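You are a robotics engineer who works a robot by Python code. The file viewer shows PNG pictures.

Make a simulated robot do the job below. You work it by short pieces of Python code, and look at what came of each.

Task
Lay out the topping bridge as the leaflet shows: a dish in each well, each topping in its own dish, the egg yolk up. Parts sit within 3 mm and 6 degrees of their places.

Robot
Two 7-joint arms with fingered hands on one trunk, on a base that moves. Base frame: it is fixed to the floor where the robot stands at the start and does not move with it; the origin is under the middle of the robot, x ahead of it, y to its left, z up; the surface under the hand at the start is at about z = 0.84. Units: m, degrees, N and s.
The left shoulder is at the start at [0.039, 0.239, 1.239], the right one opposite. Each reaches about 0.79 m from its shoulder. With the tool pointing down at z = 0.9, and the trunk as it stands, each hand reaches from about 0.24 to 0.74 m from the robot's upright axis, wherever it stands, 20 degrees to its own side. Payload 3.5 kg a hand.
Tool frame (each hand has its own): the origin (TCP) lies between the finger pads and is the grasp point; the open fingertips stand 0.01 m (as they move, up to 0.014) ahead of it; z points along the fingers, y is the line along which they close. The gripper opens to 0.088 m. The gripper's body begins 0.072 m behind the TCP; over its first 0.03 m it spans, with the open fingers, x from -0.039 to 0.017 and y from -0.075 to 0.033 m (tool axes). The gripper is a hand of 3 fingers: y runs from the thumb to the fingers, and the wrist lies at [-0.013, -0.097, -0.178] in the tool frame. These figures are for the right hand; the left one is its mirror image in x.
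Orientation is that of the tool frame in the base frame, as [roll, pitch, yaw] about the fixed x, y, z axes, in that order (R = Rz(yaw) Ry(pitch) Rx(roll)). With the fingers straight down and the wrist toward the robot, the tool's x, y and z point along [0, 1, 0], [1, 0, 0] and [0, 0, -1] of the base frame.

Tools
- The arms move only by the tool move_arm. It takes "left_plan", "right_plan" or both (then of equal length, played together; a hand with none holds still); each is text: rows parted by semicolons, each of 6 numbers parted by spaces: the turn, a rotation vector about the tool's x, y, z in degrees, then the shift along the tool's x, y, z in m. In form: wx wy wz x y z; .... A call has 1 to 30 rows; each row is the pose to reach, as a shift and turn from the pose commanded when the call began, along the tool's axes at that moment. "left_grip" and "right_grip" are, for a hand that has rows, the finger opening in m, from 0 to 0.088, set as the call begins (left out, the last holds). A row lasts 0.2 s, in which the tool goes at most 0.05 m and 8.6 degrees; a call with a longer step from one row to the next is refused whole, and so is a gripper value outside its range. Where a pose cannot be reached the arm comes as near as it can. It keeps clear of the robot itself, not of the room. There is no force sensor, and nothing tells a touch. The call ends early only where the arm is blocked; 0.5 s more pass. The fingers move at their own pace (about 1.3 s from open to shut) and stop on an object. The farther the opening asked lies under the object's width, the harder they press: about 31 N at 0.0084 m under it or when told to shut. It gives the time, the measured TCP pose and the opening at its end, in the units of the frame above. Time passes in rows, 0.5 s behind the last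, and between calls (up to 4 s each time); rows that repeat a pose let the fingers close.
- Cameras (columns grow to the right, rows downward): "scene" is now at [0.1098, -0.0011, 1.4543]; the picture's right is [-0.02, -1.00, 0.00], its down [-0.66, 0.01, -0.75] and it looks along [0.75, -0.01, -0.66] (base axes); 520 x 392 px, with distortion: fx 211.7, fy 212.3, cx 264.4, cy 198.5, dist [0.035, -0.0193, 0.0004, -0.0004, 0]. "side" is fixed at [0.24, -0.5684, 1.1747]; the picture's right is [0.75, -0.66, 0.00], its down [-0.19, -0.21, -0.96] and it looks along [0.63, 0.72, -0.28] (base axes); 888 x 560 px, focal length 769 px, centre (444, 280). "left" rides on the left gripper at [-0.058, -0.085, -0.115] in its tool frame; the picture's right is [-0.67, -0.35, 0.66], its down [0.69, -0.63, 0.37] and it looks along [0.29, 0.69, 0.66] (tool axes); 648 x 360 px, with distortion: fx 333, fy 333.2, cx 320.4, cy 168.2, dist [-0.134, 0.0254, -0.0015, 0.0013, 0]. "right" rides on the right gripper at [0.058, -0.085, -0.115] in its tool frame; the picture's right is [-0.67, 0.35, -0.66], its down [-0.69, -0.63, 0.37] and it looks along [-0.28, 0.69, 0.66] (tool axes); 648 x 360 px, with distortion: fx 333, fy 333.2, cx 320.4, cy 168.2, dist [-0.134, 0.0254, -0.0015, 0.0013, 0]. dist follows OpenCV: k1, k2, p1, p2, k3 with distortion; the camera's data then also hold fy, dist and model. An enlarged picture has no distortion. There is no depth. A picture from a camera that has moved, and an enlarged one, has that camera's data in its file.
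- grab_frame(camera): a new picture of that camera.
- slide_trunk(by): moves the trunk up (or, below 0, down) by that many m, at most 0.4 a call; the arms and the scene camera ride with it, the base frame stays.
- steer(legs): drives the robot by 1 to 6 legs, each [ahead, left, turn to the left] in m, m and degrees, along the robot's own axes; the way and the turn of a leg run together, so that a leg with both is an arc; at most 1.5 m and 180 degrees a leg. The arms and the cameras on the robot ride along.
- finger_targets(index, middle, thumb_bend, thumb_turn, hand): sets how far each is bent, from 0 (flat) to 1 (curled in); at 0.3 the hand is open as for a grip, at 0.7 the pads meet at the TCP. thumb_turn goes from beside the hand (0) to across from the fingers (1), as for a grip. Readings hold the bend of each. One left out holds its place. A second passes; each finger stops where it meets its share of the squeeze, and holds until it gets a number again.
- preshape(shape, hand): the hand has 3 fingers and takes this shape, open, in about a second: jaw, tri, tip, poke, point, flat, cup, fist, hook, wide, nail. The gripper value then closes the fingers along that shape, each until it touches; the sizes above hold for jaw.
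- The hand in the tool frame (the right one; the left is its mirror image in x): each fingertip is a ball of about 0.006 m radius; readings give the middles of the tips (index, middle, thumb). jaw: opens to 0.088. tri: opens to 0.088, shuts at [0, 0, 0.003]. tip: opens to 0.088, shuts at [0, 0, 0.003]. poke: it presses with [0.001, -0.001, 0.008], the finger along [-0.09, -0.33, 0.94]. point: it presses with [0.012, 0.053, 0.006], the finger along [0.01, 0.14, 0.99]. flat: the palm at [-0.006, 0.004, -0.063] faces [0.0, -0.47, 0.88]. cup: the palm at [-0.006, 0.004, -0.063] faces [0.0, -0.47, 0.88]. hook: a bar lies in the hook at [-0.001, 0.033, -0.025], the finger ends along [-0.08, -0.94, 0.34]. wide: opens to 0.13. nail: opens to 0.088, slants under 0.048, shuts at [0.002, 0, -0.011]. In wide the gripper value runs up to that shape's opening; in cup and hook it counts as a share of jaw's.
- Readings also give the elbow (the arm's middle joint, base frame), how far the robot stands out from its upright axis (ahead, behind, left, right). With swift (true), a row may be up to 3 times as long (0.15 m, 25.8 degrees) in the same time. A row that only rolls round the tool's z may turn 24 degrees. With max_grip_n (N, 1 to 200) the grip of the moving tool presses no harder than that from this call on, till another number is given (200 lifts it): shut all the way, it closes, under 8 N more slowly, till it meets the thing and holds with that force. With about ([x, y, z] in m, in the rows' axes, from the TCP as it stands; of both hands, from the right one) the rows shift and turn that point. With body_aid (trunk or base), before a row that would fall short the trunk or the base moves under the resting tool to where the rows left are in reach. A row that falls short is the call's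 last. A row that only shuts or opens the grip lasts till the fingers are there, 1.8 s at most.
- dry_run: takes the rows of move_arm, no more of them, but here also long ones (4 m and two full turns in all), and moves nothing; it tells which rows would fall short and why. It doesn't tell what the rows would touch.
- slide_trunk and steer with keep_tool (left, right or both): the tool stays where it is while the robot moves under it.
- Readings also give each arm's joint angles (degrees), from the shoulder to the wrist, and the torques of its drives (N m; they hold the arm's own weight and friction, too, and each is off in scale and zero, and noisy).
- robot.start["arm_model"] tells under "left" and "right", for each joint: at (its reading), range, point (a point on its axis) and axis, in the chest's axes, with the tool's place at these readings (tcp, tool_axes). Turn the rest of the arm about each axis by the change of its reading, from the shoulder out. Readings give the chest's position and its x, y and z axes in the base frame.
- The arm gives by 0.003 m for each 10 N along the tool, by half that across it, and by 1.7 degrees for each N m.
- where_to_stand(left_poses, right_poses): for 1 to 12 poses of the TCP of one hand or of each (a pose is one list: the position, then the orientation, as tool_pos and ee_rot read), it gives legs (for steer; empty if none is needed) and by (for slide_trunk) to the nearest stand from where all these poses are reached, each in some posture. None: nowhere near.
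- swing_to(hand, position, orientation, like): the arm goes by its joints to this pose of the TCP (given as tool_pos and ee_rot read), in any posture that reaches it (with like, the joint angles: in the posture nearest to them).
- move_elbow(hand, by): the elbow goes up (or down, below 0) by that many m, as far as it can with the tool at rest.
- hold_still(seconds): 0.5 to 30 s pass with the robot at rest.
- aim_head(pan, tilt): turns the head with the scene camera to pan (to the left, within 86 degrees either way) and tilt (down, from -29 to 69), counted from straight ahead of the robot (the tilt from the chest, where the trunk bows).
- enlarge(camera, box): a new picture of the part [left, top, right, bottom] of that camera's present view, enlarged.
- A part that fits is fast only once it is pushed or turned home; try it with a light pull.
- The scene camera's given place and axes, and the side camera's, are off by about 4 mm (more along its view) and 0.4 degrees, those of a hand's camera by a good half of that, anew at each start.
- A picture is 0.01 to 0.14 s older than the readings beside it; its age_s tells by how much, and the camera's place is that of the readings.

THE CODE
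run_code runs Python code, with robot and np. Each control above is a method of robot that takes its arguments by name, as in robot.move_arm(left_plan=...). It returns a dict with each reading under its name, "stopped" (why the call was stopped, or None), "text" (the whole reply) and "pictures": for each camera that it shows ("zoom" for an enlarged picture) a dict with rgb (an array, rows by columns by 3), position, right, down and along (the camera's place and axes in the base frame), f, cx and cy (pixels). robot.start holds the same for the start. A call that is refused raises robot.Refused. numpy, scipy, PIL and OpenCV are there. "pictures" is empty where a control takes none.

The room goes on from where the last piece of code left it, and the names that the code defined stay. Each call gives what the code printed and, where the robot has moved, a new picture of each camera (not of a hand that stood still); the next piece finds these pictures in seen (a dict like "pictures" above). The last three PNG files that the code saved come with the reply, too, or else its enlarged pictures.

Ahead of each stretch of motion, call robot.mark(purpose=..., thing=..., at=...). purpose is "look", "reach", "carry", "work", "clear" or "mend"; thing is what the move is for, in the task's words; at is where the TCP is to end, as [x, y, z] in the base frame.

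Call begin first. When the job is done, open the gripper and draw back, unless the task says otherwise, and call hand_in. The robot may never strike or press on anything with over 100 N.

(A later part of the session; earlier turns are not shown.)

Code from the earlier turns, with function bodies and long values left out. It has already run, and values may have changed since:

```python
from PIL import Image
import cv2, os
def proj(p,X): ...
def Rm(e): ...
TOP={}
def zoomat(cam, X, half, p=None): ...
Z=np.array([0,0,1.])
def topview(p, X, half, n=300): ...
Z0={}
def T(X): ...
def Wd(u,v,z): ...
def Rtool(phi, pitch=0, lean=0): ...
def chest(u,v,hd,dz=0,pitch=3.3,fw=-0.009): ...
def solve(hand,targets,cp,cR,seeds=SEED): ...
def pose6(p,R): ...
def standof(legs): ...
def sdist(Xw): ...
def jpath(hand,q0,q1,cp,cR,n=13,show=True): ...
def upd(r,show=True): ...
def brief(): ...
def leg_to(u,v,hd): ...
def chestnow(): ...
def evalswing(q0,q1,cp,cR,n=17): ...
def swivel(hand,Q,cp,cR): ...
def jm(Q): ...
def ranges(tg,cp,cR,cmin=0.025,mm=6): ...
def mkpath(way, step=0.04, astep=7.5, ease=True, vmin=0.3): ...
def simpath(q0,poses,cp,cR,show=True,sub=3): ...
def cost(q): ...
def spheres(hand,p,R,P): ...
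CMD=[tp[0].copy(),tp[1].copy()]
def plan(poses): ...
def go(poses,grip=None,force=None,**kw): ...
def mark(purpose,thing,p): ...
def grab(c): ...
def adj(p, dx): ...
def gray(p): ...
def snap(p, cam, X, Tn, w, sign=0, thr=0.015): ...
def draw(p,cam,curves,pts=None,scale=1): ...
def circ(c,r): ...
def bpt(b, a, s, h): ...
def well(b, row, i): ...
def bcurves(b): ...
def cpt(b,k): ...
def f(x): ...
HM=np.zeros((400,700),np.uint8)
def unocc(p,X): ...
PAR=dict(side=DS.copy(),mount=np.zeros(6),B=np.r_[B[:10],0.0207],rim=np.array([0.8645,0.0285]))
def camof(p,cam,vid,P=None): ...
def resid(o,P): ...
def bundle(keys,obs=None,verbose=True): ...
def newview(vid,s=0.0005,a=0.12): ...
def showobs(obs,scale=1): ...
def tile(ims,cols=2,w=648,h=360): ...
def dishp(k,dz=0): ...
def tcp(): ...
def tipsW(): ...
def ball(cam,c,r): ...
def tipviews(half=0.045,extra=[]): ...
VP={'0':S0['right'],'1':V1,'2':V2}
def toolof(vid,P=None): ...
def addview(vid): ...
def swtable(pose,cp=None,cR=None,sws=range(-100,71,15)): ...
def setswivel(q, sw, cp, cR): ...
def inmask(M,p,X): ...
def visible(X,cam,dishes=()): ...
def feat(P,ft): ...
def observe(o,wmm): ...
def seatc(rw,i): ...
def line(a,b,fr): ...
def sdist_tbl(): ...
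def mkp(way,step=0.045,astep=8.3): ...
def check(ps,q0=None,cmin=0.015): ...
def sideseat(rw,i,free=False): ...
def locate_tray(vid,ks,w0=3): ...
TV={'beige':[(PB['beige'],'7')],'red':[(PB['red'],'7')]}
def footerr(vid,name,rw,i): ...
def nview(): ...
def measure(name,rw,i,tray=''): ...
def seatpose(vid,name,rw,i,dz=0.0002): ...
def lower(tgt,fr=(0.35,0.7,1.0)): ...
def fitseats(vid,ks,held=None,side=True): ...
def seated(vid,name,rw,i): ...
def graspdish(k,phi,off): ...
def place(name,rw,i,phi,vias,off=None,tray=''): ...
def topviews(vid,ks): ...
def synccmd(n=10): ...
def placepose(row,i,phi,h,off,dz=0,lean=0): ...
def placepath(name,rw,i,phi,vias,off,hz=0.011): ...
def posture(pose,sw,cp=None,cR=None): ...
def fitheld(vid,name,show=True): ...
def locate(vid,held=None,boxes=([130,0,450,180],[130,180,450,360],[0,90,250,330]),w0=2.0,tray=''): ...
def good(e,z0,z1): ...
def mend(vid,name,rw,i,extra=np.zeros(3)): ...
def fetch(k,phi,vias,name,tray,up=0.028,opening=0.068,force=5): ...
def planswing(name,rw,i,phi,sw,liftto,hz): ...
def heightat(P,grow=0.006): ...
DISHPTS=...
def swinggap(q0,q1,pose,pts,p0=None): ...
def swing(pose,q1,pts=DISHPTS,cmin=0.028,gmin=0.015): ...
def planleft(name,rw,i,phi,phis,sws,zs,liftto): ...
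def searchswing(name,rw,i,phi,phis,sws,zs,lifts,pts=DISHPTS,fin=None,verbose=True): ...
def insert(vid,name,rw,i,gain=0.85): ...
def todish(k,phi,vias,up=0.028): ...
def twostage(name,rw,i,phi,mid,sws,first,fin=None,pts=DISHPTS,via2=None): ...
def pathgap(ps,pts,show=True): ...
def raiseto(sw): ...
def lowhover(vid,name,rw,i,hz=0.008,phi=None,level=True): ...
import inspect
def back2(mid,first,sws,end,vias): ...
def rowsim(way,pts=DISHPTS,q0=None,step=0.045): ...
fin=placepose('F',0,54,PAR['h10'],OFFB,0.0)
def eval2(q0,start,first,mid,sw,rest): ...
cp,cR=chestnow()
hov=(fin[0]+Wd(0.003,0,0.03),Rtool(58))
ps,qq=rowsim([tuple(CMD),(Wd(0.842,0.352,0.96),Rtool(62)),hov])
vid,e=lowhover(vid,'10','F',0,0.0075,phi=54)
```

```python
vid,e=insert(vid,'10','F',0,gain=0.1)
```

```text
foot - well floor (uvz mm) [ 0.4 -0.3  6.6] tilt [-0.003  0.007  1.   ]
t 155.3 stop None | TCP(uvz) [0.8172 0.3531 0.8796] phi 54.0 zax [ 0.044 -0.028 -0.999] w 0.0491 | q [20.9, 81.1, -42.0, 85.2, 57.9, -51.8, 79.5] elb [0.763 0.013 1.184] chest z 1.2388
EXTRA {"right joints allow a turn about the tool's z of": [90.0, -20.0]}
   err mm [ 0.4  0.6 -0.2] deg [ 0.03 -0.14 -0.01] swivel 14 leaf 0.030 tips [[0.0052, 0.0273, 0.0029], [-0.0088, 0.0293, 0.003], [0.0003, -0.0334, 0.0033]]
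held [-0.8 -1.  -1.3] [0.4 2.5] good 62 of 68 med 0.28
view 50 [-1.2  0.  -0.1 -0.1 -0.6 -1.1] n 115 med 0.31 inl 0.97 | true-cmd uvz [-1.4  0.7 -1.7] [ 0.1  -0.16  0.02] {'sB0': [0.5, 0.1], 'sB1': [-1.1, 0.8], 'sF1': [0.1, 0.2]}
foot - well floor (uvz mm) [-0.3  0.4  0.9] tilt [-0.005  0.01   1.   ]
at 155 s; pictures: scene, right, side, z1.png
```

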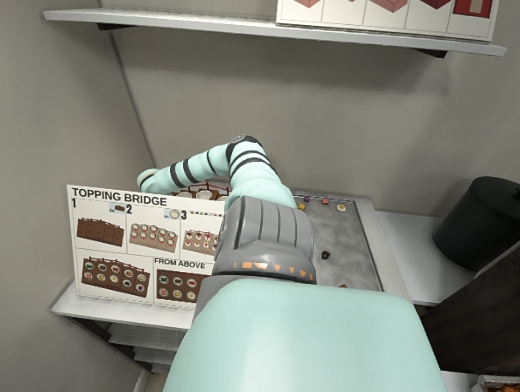

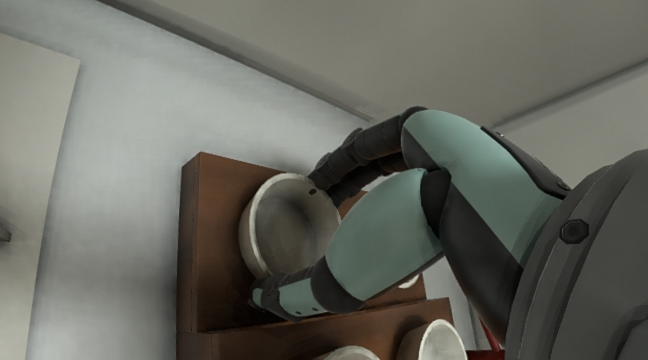

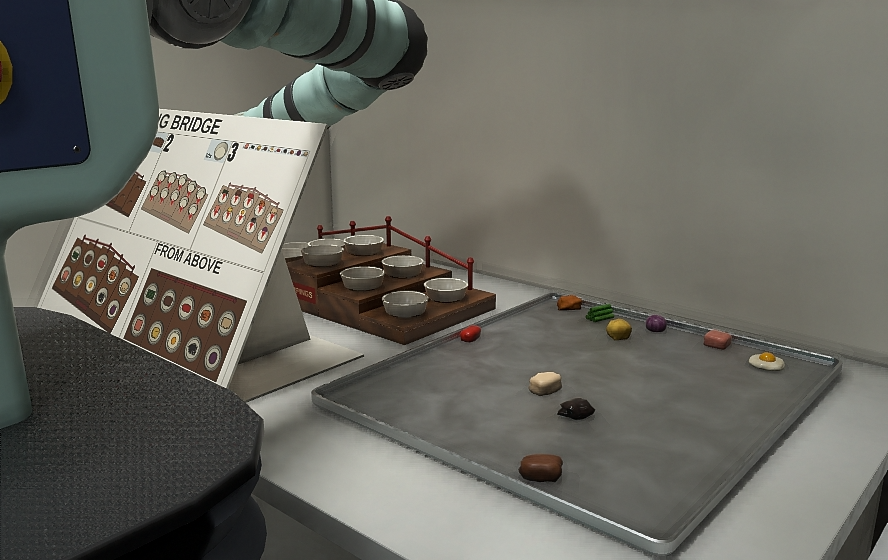

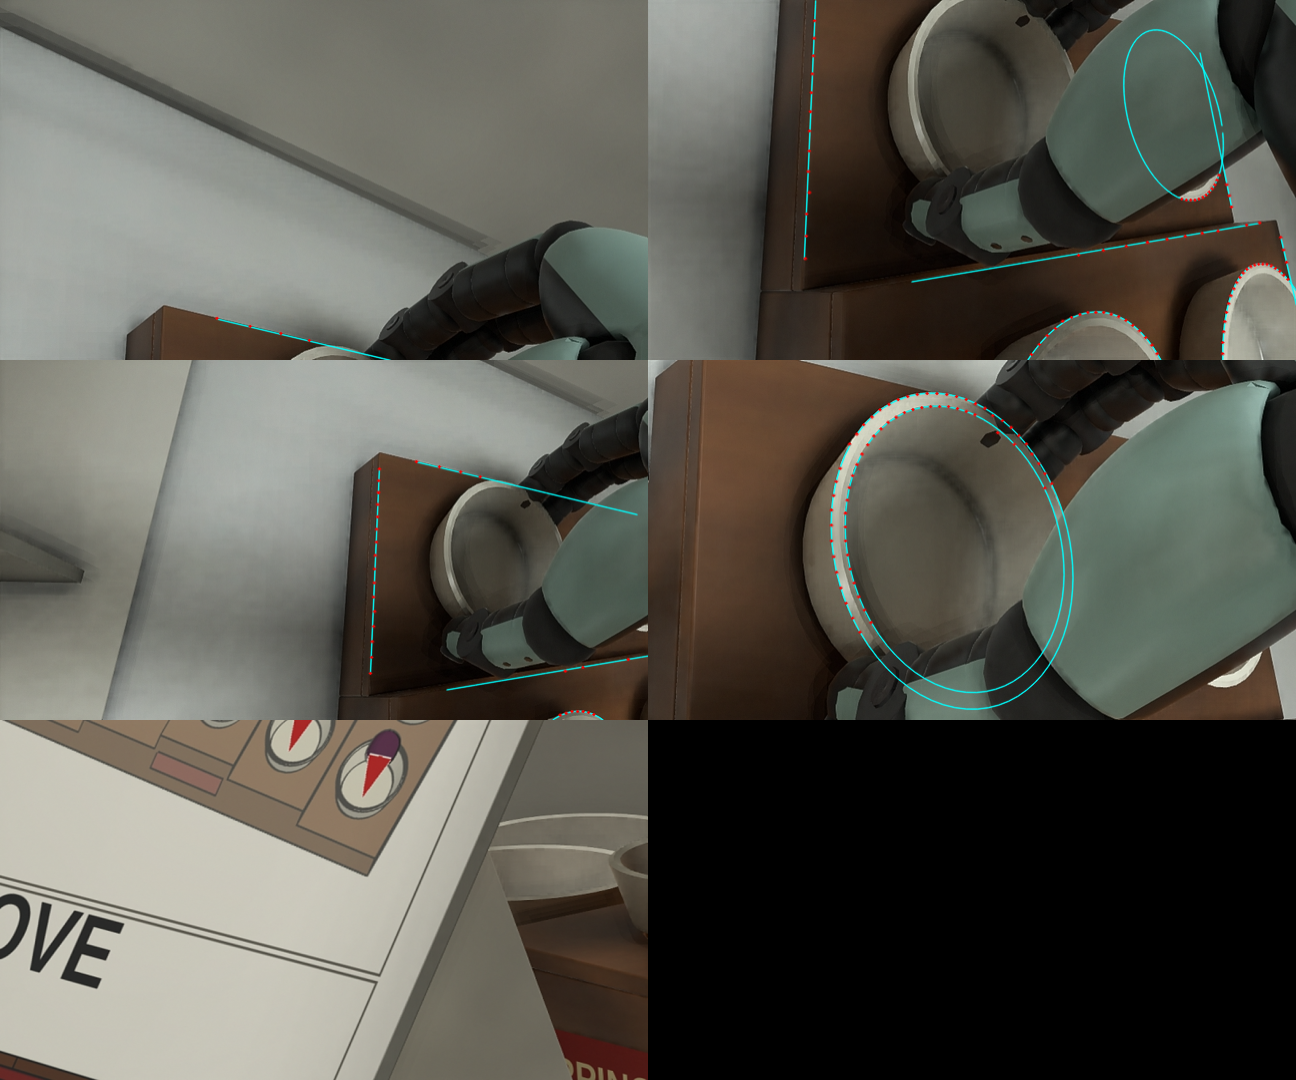

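```python
mark('clear','dish',CMD[0]+Z*0.03)
go([tuple(CMD)],grip=0.066)
vid,e=measure('10','F',0);seated(vid,'10','F',0)
```

```text
t 156.6 stop None | TCP(uvz) [0.8171 0.353  0.8798] phi 54.0 zax [ 0.044 -0.028 -0.999] w 0.0655 | q [20.9, 81.1, -42.0, 85.2, 58.0, -51.8, 79.5] elb [0.763 0.013 1.184] chest z 1.2389
EXTRA {"right joints allow a turn about the tool's z of": [90.0, -20.0]}
   err mm [ 0.3  0.5 -0. ] deg [ 0.03 -0.14 -0.01] swivel 14 leaf 0.030 tips [[0.0051, 0.0392, 0.0034], [-0.0089, 0.0388, 0.0028], [0.0, -0.0402, 0.0021]]
held [-0.6 -1.3 -0.9] [-0.   2.9] good 70 of 71 med 0.18
view 51 [-1.2  0.  -0.1  0.1 -0.4 -1.1] n 111 med 0.29 inl 0.96 | true-cmd uvz [-1.5  0.6 -1.6] [ 0.1  -0.17  0.03] {'sB0': [0.5, 0.1], 'sB1': [-1.2, 0.8], 'sF1': [0.0, 0.2]}
foot - well floor (uvz mm) [-0.8  0.5  0.6] tilt [-0.003 -0.001  1.   ]
at 157 s; pictures: scene, right, side, z1.png
```

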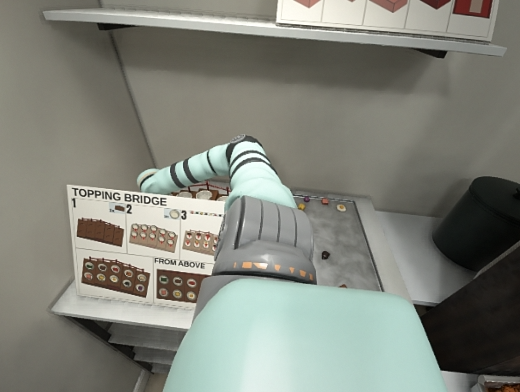

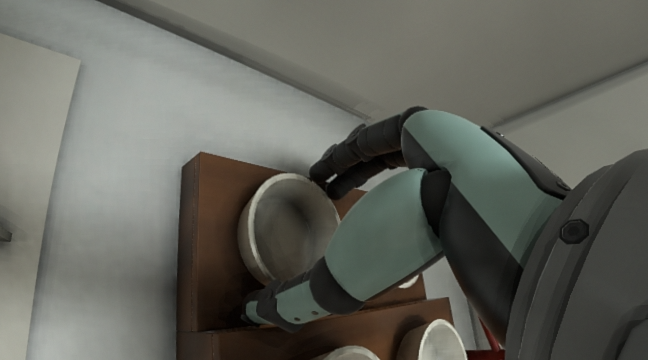

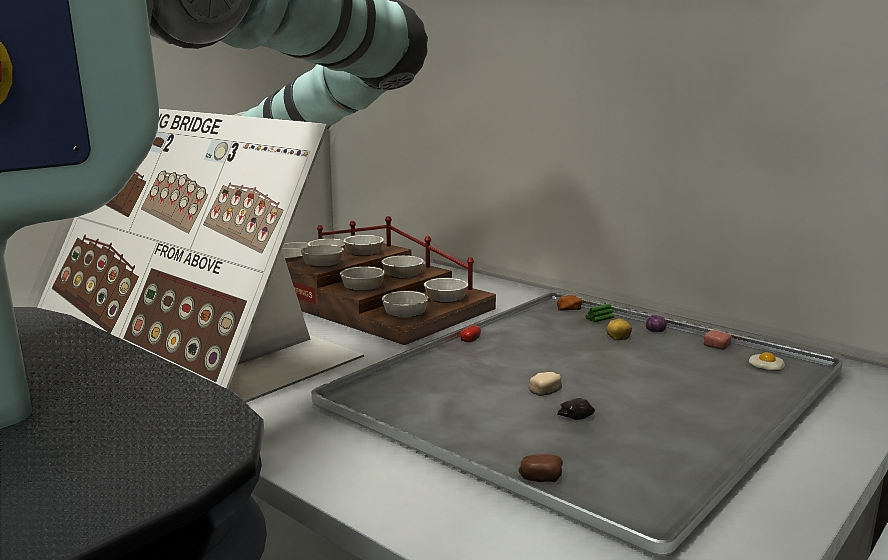

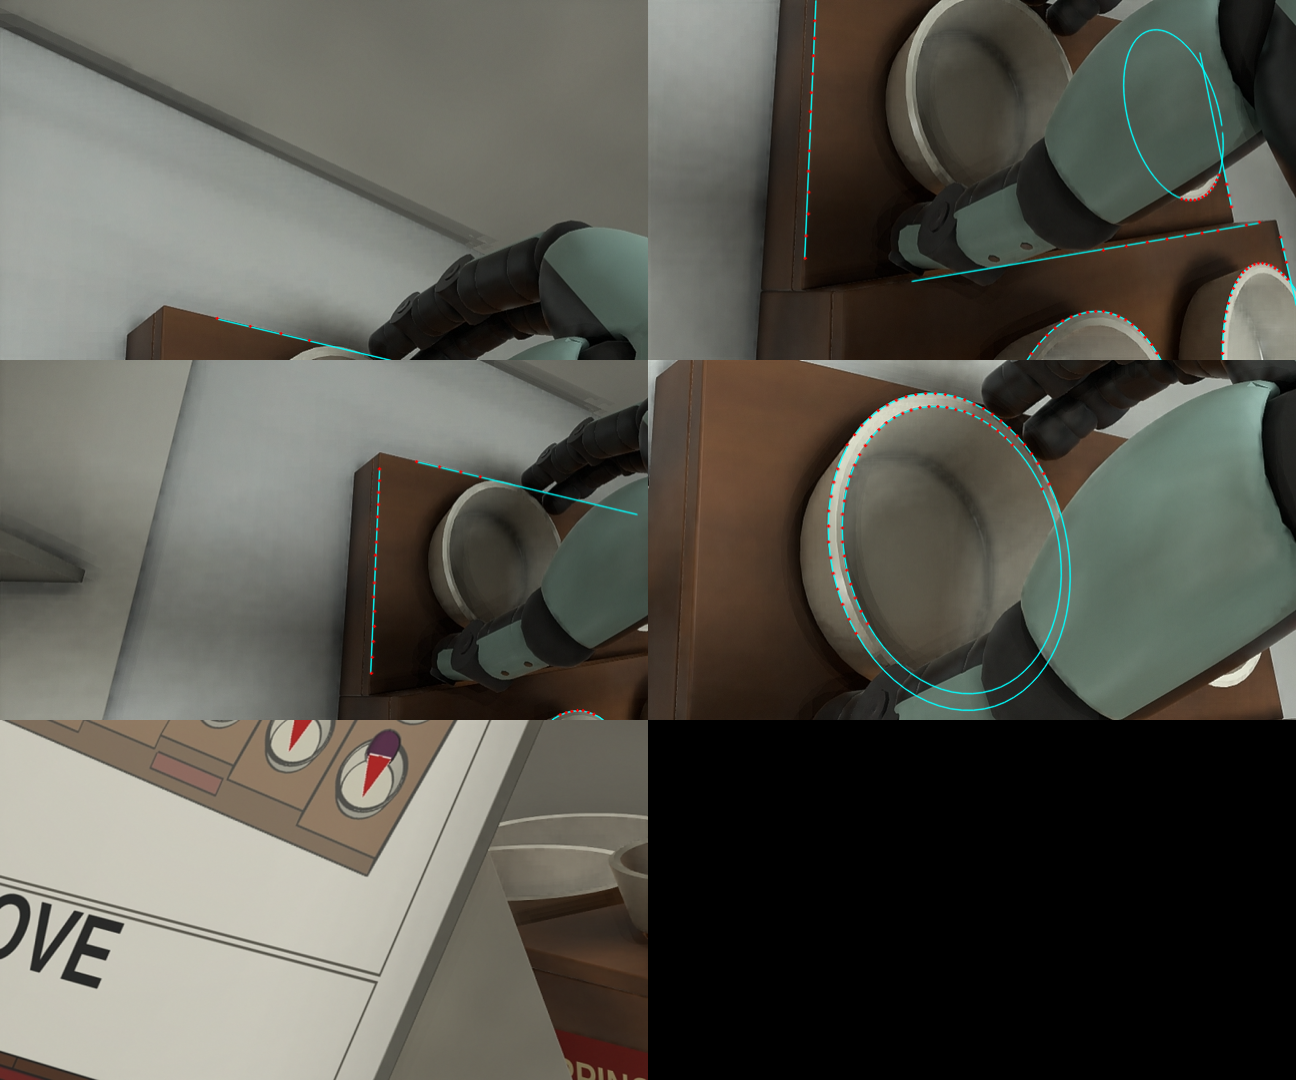

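```python
print({k:[v for p,v in TV[k]] for k in TV}, type(Z0), Z0.keys() if hasattr(Z0,'keys') else len(Z0))
print({k:T(v).round(4) for k,v in TOP.items()})
import time
SD={k:zoomat('side',TOP[k],0.028) for k in TOP}
print({k:(v['rgb'].shape,v['f']) for k,v in SD.items()})
tile([SD[k]['rgb'] for k in TOP],cols=4,w=400,h=400).save('z1.png')
Image.open('r1.png').save('z2.png')
```

```text
{'beige': ['7', '24', '25', '30'], 'red': ['7', '18', '19', '25', '34'], 'brown': ['18', '19'], 'orange': ['24', '30'], 'black': ['24', '25', '30'], 'pink': ['25'], 'green': ['34', '39'], 'yellow': ['39'], 'purple': ['47']} <class 'dict'> dict_keys(['orange', 'green', 'yellow', 'purple', 'pink', 'egg', 'red', 'beige', 'black', 'brown'])
{'orange': array([ 1.0048, -0.0794,  0.8523]), 'green': array([ 0.9945, -0.1318,  0.8516]), 'yellow': array([ 0.9542, -0.1813,  0.8533]), 'purple': array([ 1.0053, -0.2043,  0.8523]), 'pink': array([ 1.0075, -0.2818,  0.8507]), 'egg': array([ 0.9856, -0.3469,  0.8461]), 'red': array([ 0.8292, -0.052 ,  0.8522]), 'beige': array([ 0.7673, -0.2005,  0.8522]), 'black': array([ 0.7385, -0.2544,  0.8515]), 'brown': array([ 0.6275, -0.2903,  0.8517])}
{'orange': ((560, 888, 3), 10507.4), 'green': ((560, 888, 3), 10018.7), 'yellow': ((560, 888, 3), 9365.3), 'purple': ((560, 888, 3), 9573.4), 'pink': ((560, 888, 3), 8975.1), 'egg': ((560, 888, 3), 8447.1), 'red': ((560, 888, 3), 9166.1), 'beige': ((560, 888, 3), 7832.8), 'black': ((560, 888, 3), 7180.1), 'brown': ((560, 888, 3), 6243.5)}
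at 157 s; pictures: z1.png, z2.png
```

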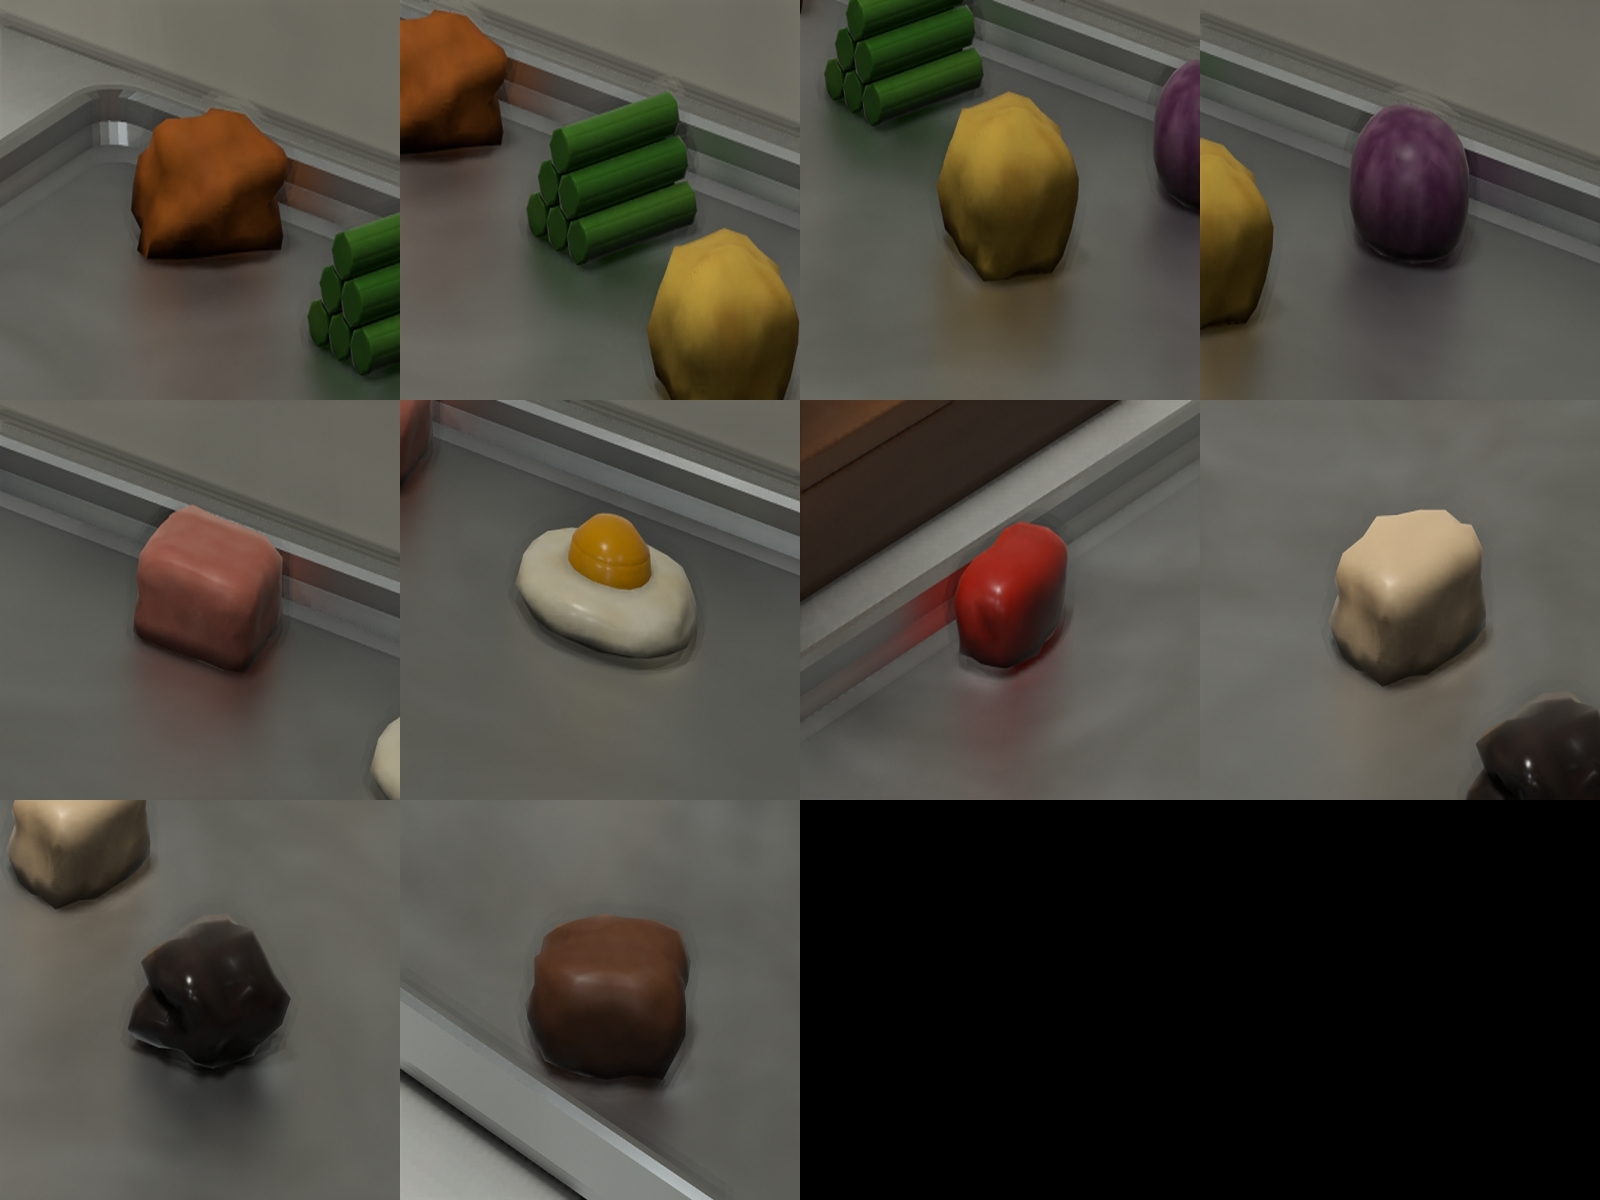

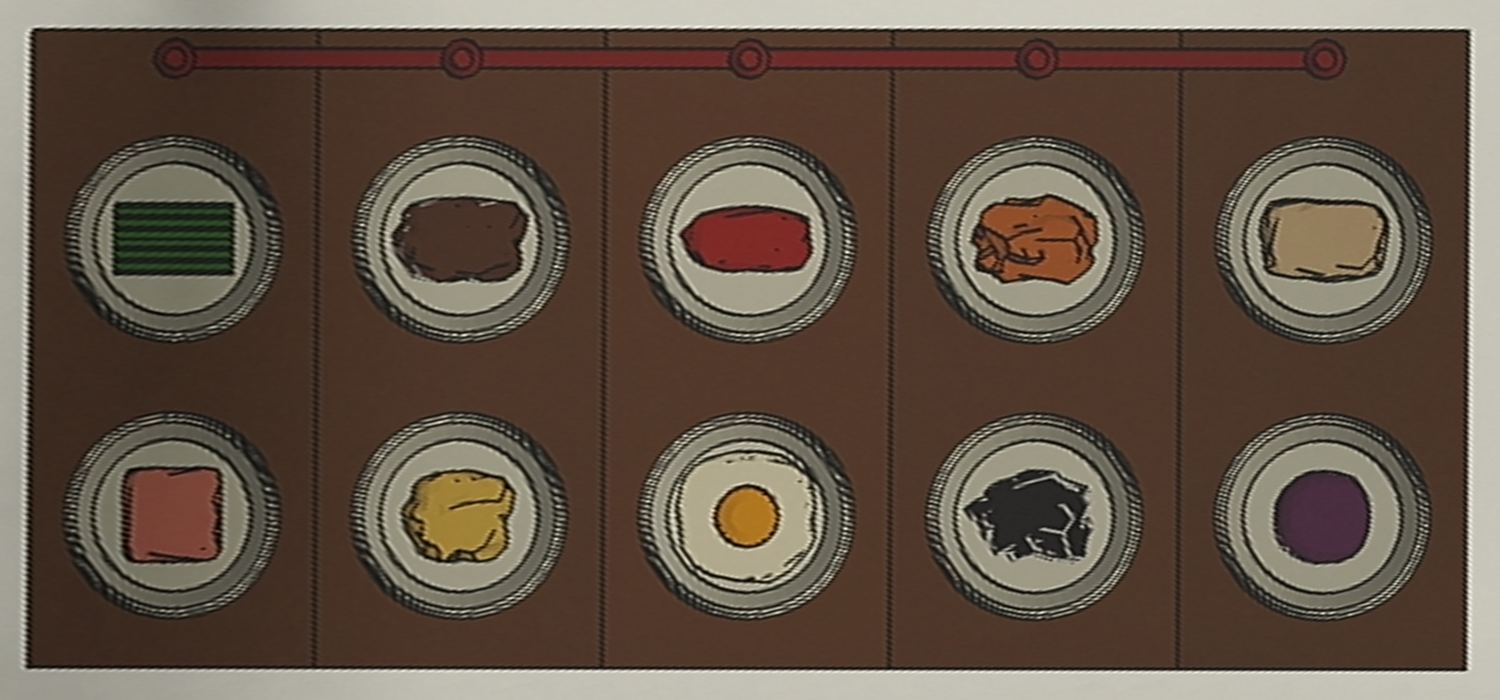

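```python
print({k:(type(v), (v.keys() if isinstance(v,dict) else len(v))) for k,v in Z0.items()}['egg'])
for k in TOP:
    z=Z0[k];print(k,z['rgb'].shape,T(z['position']).round(3),'f',z['f'])
print([ (v,T(VP[v]['position']).round(2).tolist()) for v in VP if T(VP[v]['position'])[1]<0])
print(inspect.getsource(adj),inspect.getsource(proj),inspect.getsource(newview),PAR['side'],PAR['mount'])
```

```text
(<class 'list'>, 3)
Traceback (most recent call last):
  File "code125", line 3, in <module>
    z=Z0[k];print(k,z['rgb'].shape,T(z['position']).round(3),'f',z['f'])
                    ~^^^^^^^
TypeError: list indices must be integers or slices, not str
at 157 s; pictures: none, as the robot has not moved
```

```python
for z in Z0['egg']: print(type(z), z['rgb'].shape if isinstance(z,dict) else z, T(z['position']).round(3),z['f'])
print([ (v,T(VP[v]['position']).round(2).tolist()) for v in VP if T(VP[v]['position'])[1]<0])
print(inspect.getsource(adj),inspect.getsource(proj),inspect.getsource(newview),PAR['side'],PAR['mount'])
print([k for k in PAR if k.startswith('v')])
```

```text
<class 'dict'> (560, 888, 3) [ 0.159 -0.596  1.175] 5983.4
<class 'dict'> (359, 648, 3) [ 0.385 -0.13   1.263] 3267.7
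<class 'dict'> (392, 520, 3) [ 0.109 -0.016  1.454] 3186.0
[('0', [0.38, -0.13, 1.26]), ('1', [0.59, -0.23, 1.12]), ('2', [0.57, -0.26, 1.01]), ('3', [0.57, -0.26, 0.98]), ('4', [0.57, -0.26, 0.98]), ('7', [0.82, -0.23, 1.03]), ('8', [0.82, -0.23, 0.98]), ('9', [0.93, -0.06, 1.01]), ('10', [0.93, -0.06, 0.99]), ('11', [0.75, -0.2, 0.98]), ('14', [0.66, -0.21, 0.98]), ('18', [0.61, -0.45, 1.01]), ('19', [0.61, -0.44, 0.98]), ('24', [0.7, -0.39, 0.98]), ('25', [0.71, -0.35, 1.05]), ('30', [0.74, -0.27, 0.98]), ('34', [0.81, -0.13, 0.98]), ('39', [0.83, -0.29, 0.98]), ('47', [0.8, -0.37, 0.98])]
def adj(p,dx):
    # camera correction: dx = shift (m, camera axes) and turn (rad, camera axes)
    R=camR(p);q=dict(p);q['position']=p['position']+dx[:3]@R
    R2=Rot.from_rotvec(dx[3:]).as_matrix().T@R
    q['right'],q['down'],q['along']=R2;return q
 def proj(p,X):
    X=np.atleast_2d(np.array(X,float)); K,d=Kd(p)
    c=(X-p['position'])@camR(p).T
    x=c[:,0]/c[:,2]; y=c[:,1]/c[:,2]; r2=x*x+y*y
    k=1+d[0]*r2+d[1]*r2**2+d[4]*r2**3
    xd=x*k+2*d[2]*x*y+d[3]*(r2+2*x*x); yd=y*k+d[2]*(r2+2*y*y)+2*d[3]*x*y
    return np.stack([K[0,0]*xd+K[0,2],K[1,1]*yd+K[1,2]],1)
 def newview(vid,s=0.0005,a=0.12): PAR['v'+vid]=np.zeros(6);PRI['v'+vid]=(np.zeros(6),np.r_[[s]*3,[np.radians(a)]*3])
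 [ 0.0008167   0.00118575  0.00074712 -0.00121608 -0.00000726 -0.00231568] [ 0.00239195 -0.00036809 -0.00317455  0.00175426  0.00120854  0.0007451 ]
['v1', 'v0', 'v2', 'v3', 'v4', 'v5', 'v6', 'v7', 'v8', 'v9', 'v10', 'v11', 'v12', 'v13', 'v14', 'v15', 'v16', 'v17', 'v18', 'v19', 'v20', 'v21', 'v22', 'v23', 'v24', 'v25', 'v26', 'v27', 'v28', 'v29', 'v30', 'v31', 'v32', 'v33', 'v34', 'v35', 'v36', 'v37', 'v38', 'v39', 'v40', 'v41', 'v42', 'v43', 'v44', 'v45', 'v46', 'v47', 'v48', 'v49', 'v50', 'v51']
at 157 s; pictures: none, as the robot has not moved
```

```python
def calib(p,cam,vid):
    c=camof(p,cam,vid)
    return c
def viewsof(k):
    out=[('side',camof(SD[k],'side',None)),('0z',camof(Z0[k][1],'right','0'))]
    zs=set()
    for p,v in TV.get(k,[]): out.append((v+'z',camof(p,'right',v)));zs.add(v)
    for v in ['1','2','3','7','8','9','10','11','14','18','19','24','25','30','34','39','47']:
        if v in zs: continue
        c=camof(VP[v],'right',v);uv=proj(c,TOP[k])[0];d=(TOP[k]-c['position'])
        if d@c['along']>0.05 and (d@c['along'])/np.linalg.norm(d)>0.62 and 5<uv[0]<640 and 5<uv[1]<355 and not HM[int(uv[1]),int(uv[0])]: out.append((v,c))
    return out
VW={k:viewsof(k) for k in TOP}
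rows=[]
def lab(im,t):
    im=np.ascontiguousarray(im);cv2.putText(im,t,(3,14),0,0.45,(255,255,0),1);return im
for grp,fn in((list(TOP)[:5],'z1.png'),(list(TOP)[5:],'z2.png')):
    ims=[]
    for k in grp:
        r=[]
        for v,c in VW[k][:9]:
            d=c['position']-TOP[k];el=np.degrees(np.arcsin(d[2]/np.linalg.norm(d)));az=np.degrees(np.arctan2(T(d)[1],T(d)[0]))
            r.append(lab(topview(c,TOP[k],0.028,200),'%s e%.0f a%.0f'%(v,el,az)))
        ims+=r+[np.zeros((200,200,3),np.uint8)]*(9-len(r))
    tile(ims,cols=9,w=200,h=200).save(fn)
```

```text
at 157 s; pictures: z1.png, z2.png
```

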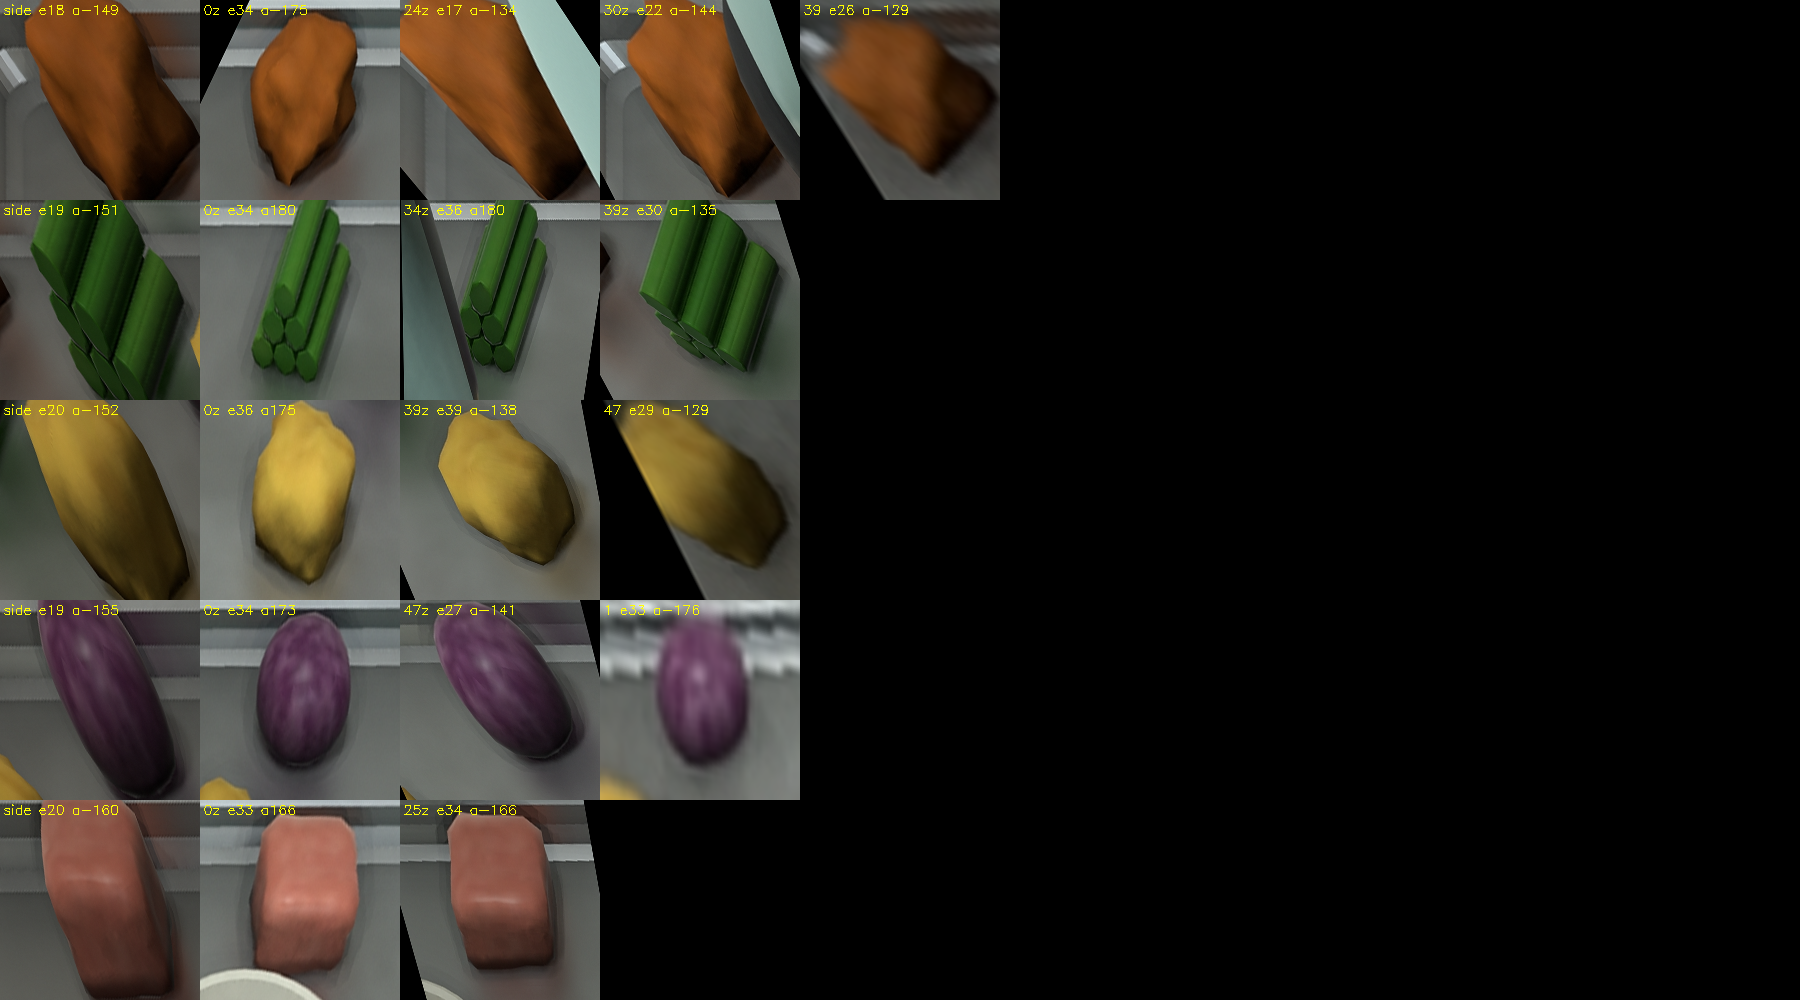

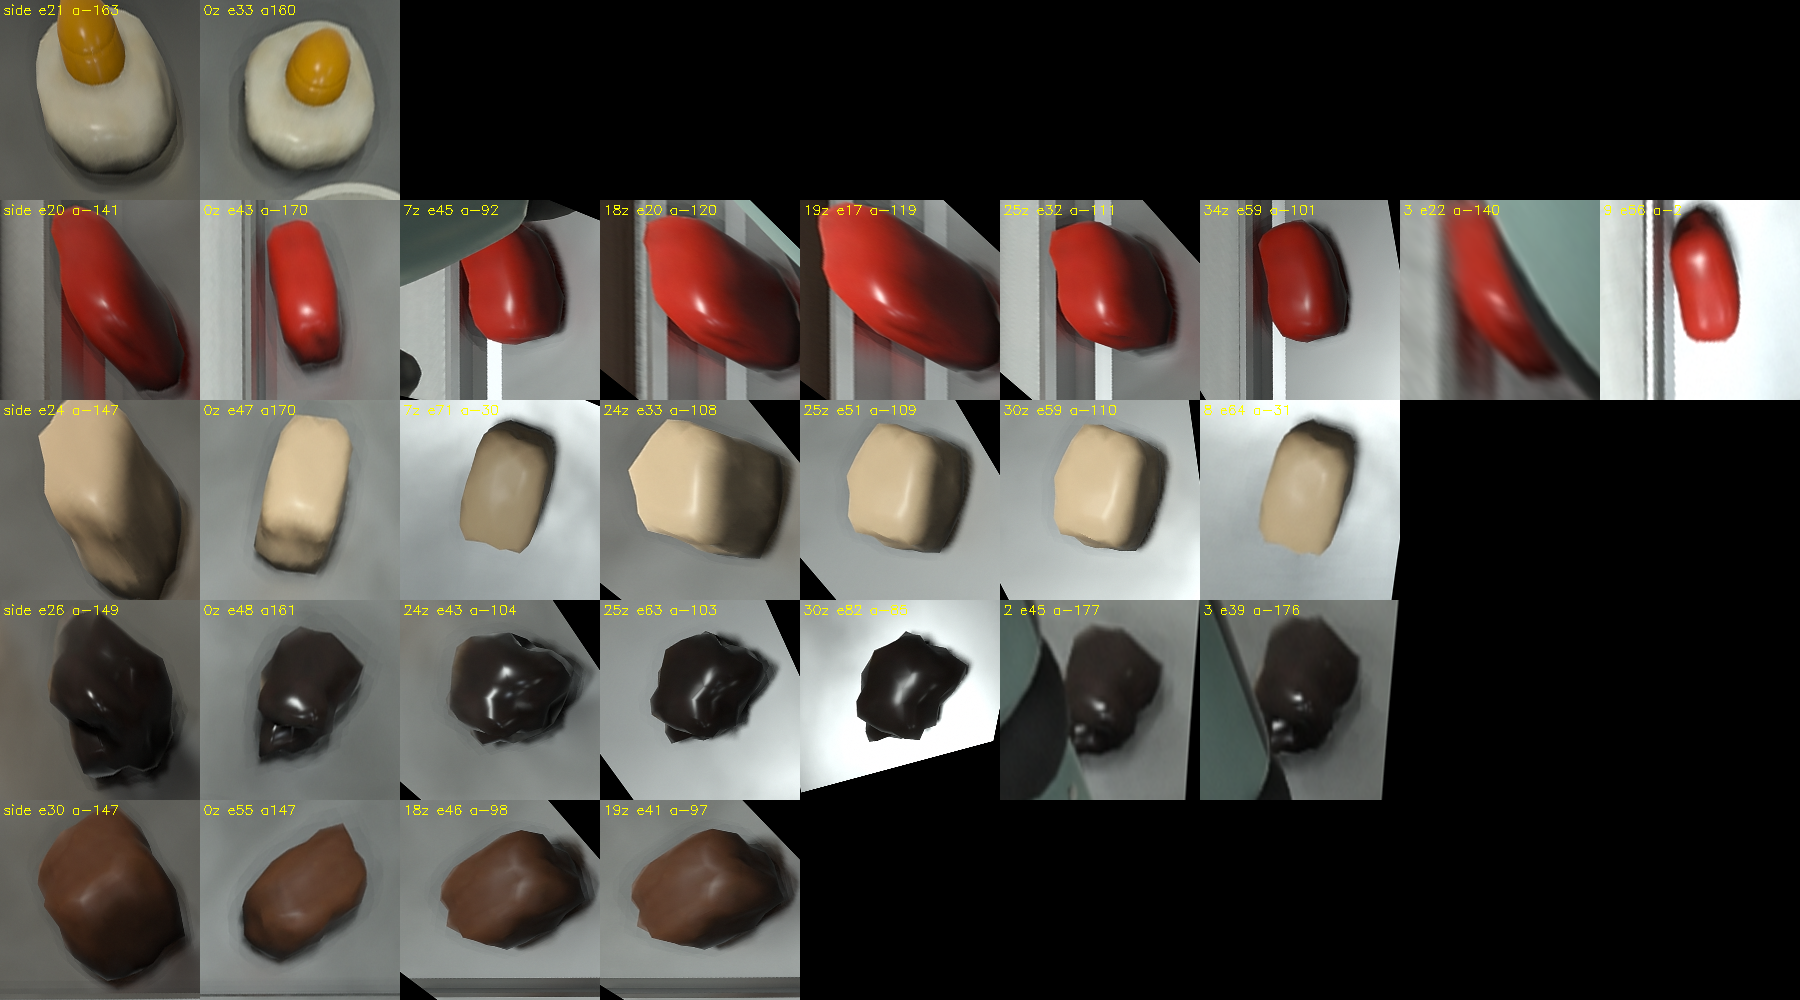

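```python
L=np.array(Image.open('r1.png').convert('RGB'));print(L.shape)
SLOT=dict(green=('B',0),brown=('B',1),red=('B',2),orange=('B',3),beige=('B',4),pink=('F',0),yellow=('F',1),egg=('F',2),black=('F',3),purple=('F',4))
from scipy import ndimage as ndi
from scipy.optimize import least_squares, minimize
g=cv2.GaussianBlur(L.astype(np.float32),(0,0),1.0)
LC={}
for k,(rw,i) in SLOT.items():
    c=np.array([174.5+287.5*i-(1.5 if rw=='F' else 0),239 if rw=='B' else 516.])
    # fit the outer edge of the dish (brown -> grey)
    for it in range(3):
        P=[]
        for a in np.radians(np.arange(0,360,5)):
            r=np.arange(62,92,0.25);xy=c+r[:,None]*[np.cos(a),np.sin(a)]
            v=ndi.map_coordinates(g[...,1],[xy[:,1],xy[:,0]],order=1);m=r>73;P.append(xy[m][np.argmin(v[m][:40])])
        P=np.array(P);f=least_squares(lambda x:np.hypot((P[:,0]-x[0])/x[2],(P[:,1]-x[1])/x[3])*78-78,[c[0],c[1],80,77],loss='soft_l1');c=f.x[:2]
    LC[k]=f.x;print(k,f.x.round(1))
```

```text
(700, 1500, 3)
green [173.7 238.8  79.6  76.3]
brown [460.9 239.1  79.5  76.3]
red [748.2 239.4  79.4  76.3]
orange [1035.9  239.7   79.5   76.3]
beige [1323.7  240.    79.6   76.4]
pink [172.  515.2  79.4  76.2]
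yellow [459.3 515.6  79.5  76.3]
egg [746.5 516.2  79.4  76.4]
black [1034.3  516.5   79.8   76.3]
purple [1322.4  517.    79.6   76.5]
at 157 s; pictures: none, as the robot has not moved
```

```python
A=np.array([[0.078*(SLOT[k][0]=='B'),-0.078*SLOT[k][1],1] for k in SLOT]);Bp=np.array([LC[k][:2] for k in SLOT]);MA=np.linalg.lstsq(A,Bp,rcond=None)[0]
def leafcrop(k,half=0.028,n=400,src=None):
    gg=(np.arange(n)-(n-1)/2)/n*2*half;a=-gg[:,None]+0*gg[None];b=-gg[None]+0*gg[:,None]
    xy=LC[k][:2]+a[...,None]*MA[0]+b[...,None]*MA[1]
    return cv2.remap(L if src is None else src,xy[...,0].astype(np.float32),xy[...,1].astype(np.float32),cv2.INTER_CUBIC)
LO={};ims=[]
for k in SLOT:
    im=leafcrop(k);n=400;gg=(np.arange(n)-(n-1)/2)/n*0.056;rr=np.hypot(gg[:,None],gg[None])
    f=cv2.GaussianBlur(im.astype(np.float32),(0,0),1.5);bg=np.median(f[(rr>0.0185)&(rr<0.0203)],0)
    d=np.linalg.norm(f/bg-1,axis=2)
    th={'beige':0.45,'egg':0.5}.get(k,0.55)
    m=(d>th)&(rr<0.0206)
    if k=='beige': m=((d>th)|(f[...,0]/f[...,2]>1.3))&(rr<0.0206)
    m=cv2.morphologyEx(m.astype(np.uint8),cv2.MORPH_CLOSE,np.ones((7,7),np.uint8));m=ndi.binary_fill_holes(m)
    m=cv2.morphologyEx(m.astype(np.uint8),cv2.MORPH_OPEN,np.ones((5,5),np.uint8))
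    cs=max(cv2.findContours(m,cv2.RETR_EXTERNAL,cv2.CHAIN_APPROX_NONE)[0],key=cv2.contourArea)[:,0]
    P=np.c_[-(cs[:,1]-199.5),-(cs[:,0]-199.5)]*0.056/400;LO[k]=P
    print(k,'u %.1f..%.1f v %.1f..%.1f'%(P[:,0].min()*1e3,P[:,0].max()*1e3,P[:,1].min()*1e3,P[:,1].max()*1e3))
    o=np.clip(im*1.4,0,255).astype(np.uint8);cv2.polylines(o,[cs],True,(0,255,255),1);cv2.circle(o,(200,200),2,(255,255,255),-1);ims.append(o)
tile(ims,cols=5,w=400,h=400).save('z1.png')
```

```text
green u -10.3..10.6 v -16.6..16.7
brown u -12.2..12.2 v -18.3..19.0
red u -9.3..9.7 v -17.4..18.8
orange u -12.7..12.9 v -16.9..17.9
beige u -12.0..12.1 v -17.7..17.9
pink u -13.7..13.9 v -13.7..14.1
yellow u -13.2..13.2 v -15.2..16.0
egg u -20.5..20.5 v -20.4..20.5
black u -12.4..13.4 v -15.3..19.4
purple u -13.2..13.4 v -12.9..13.4
at 157 s; pictures: z1.png
```

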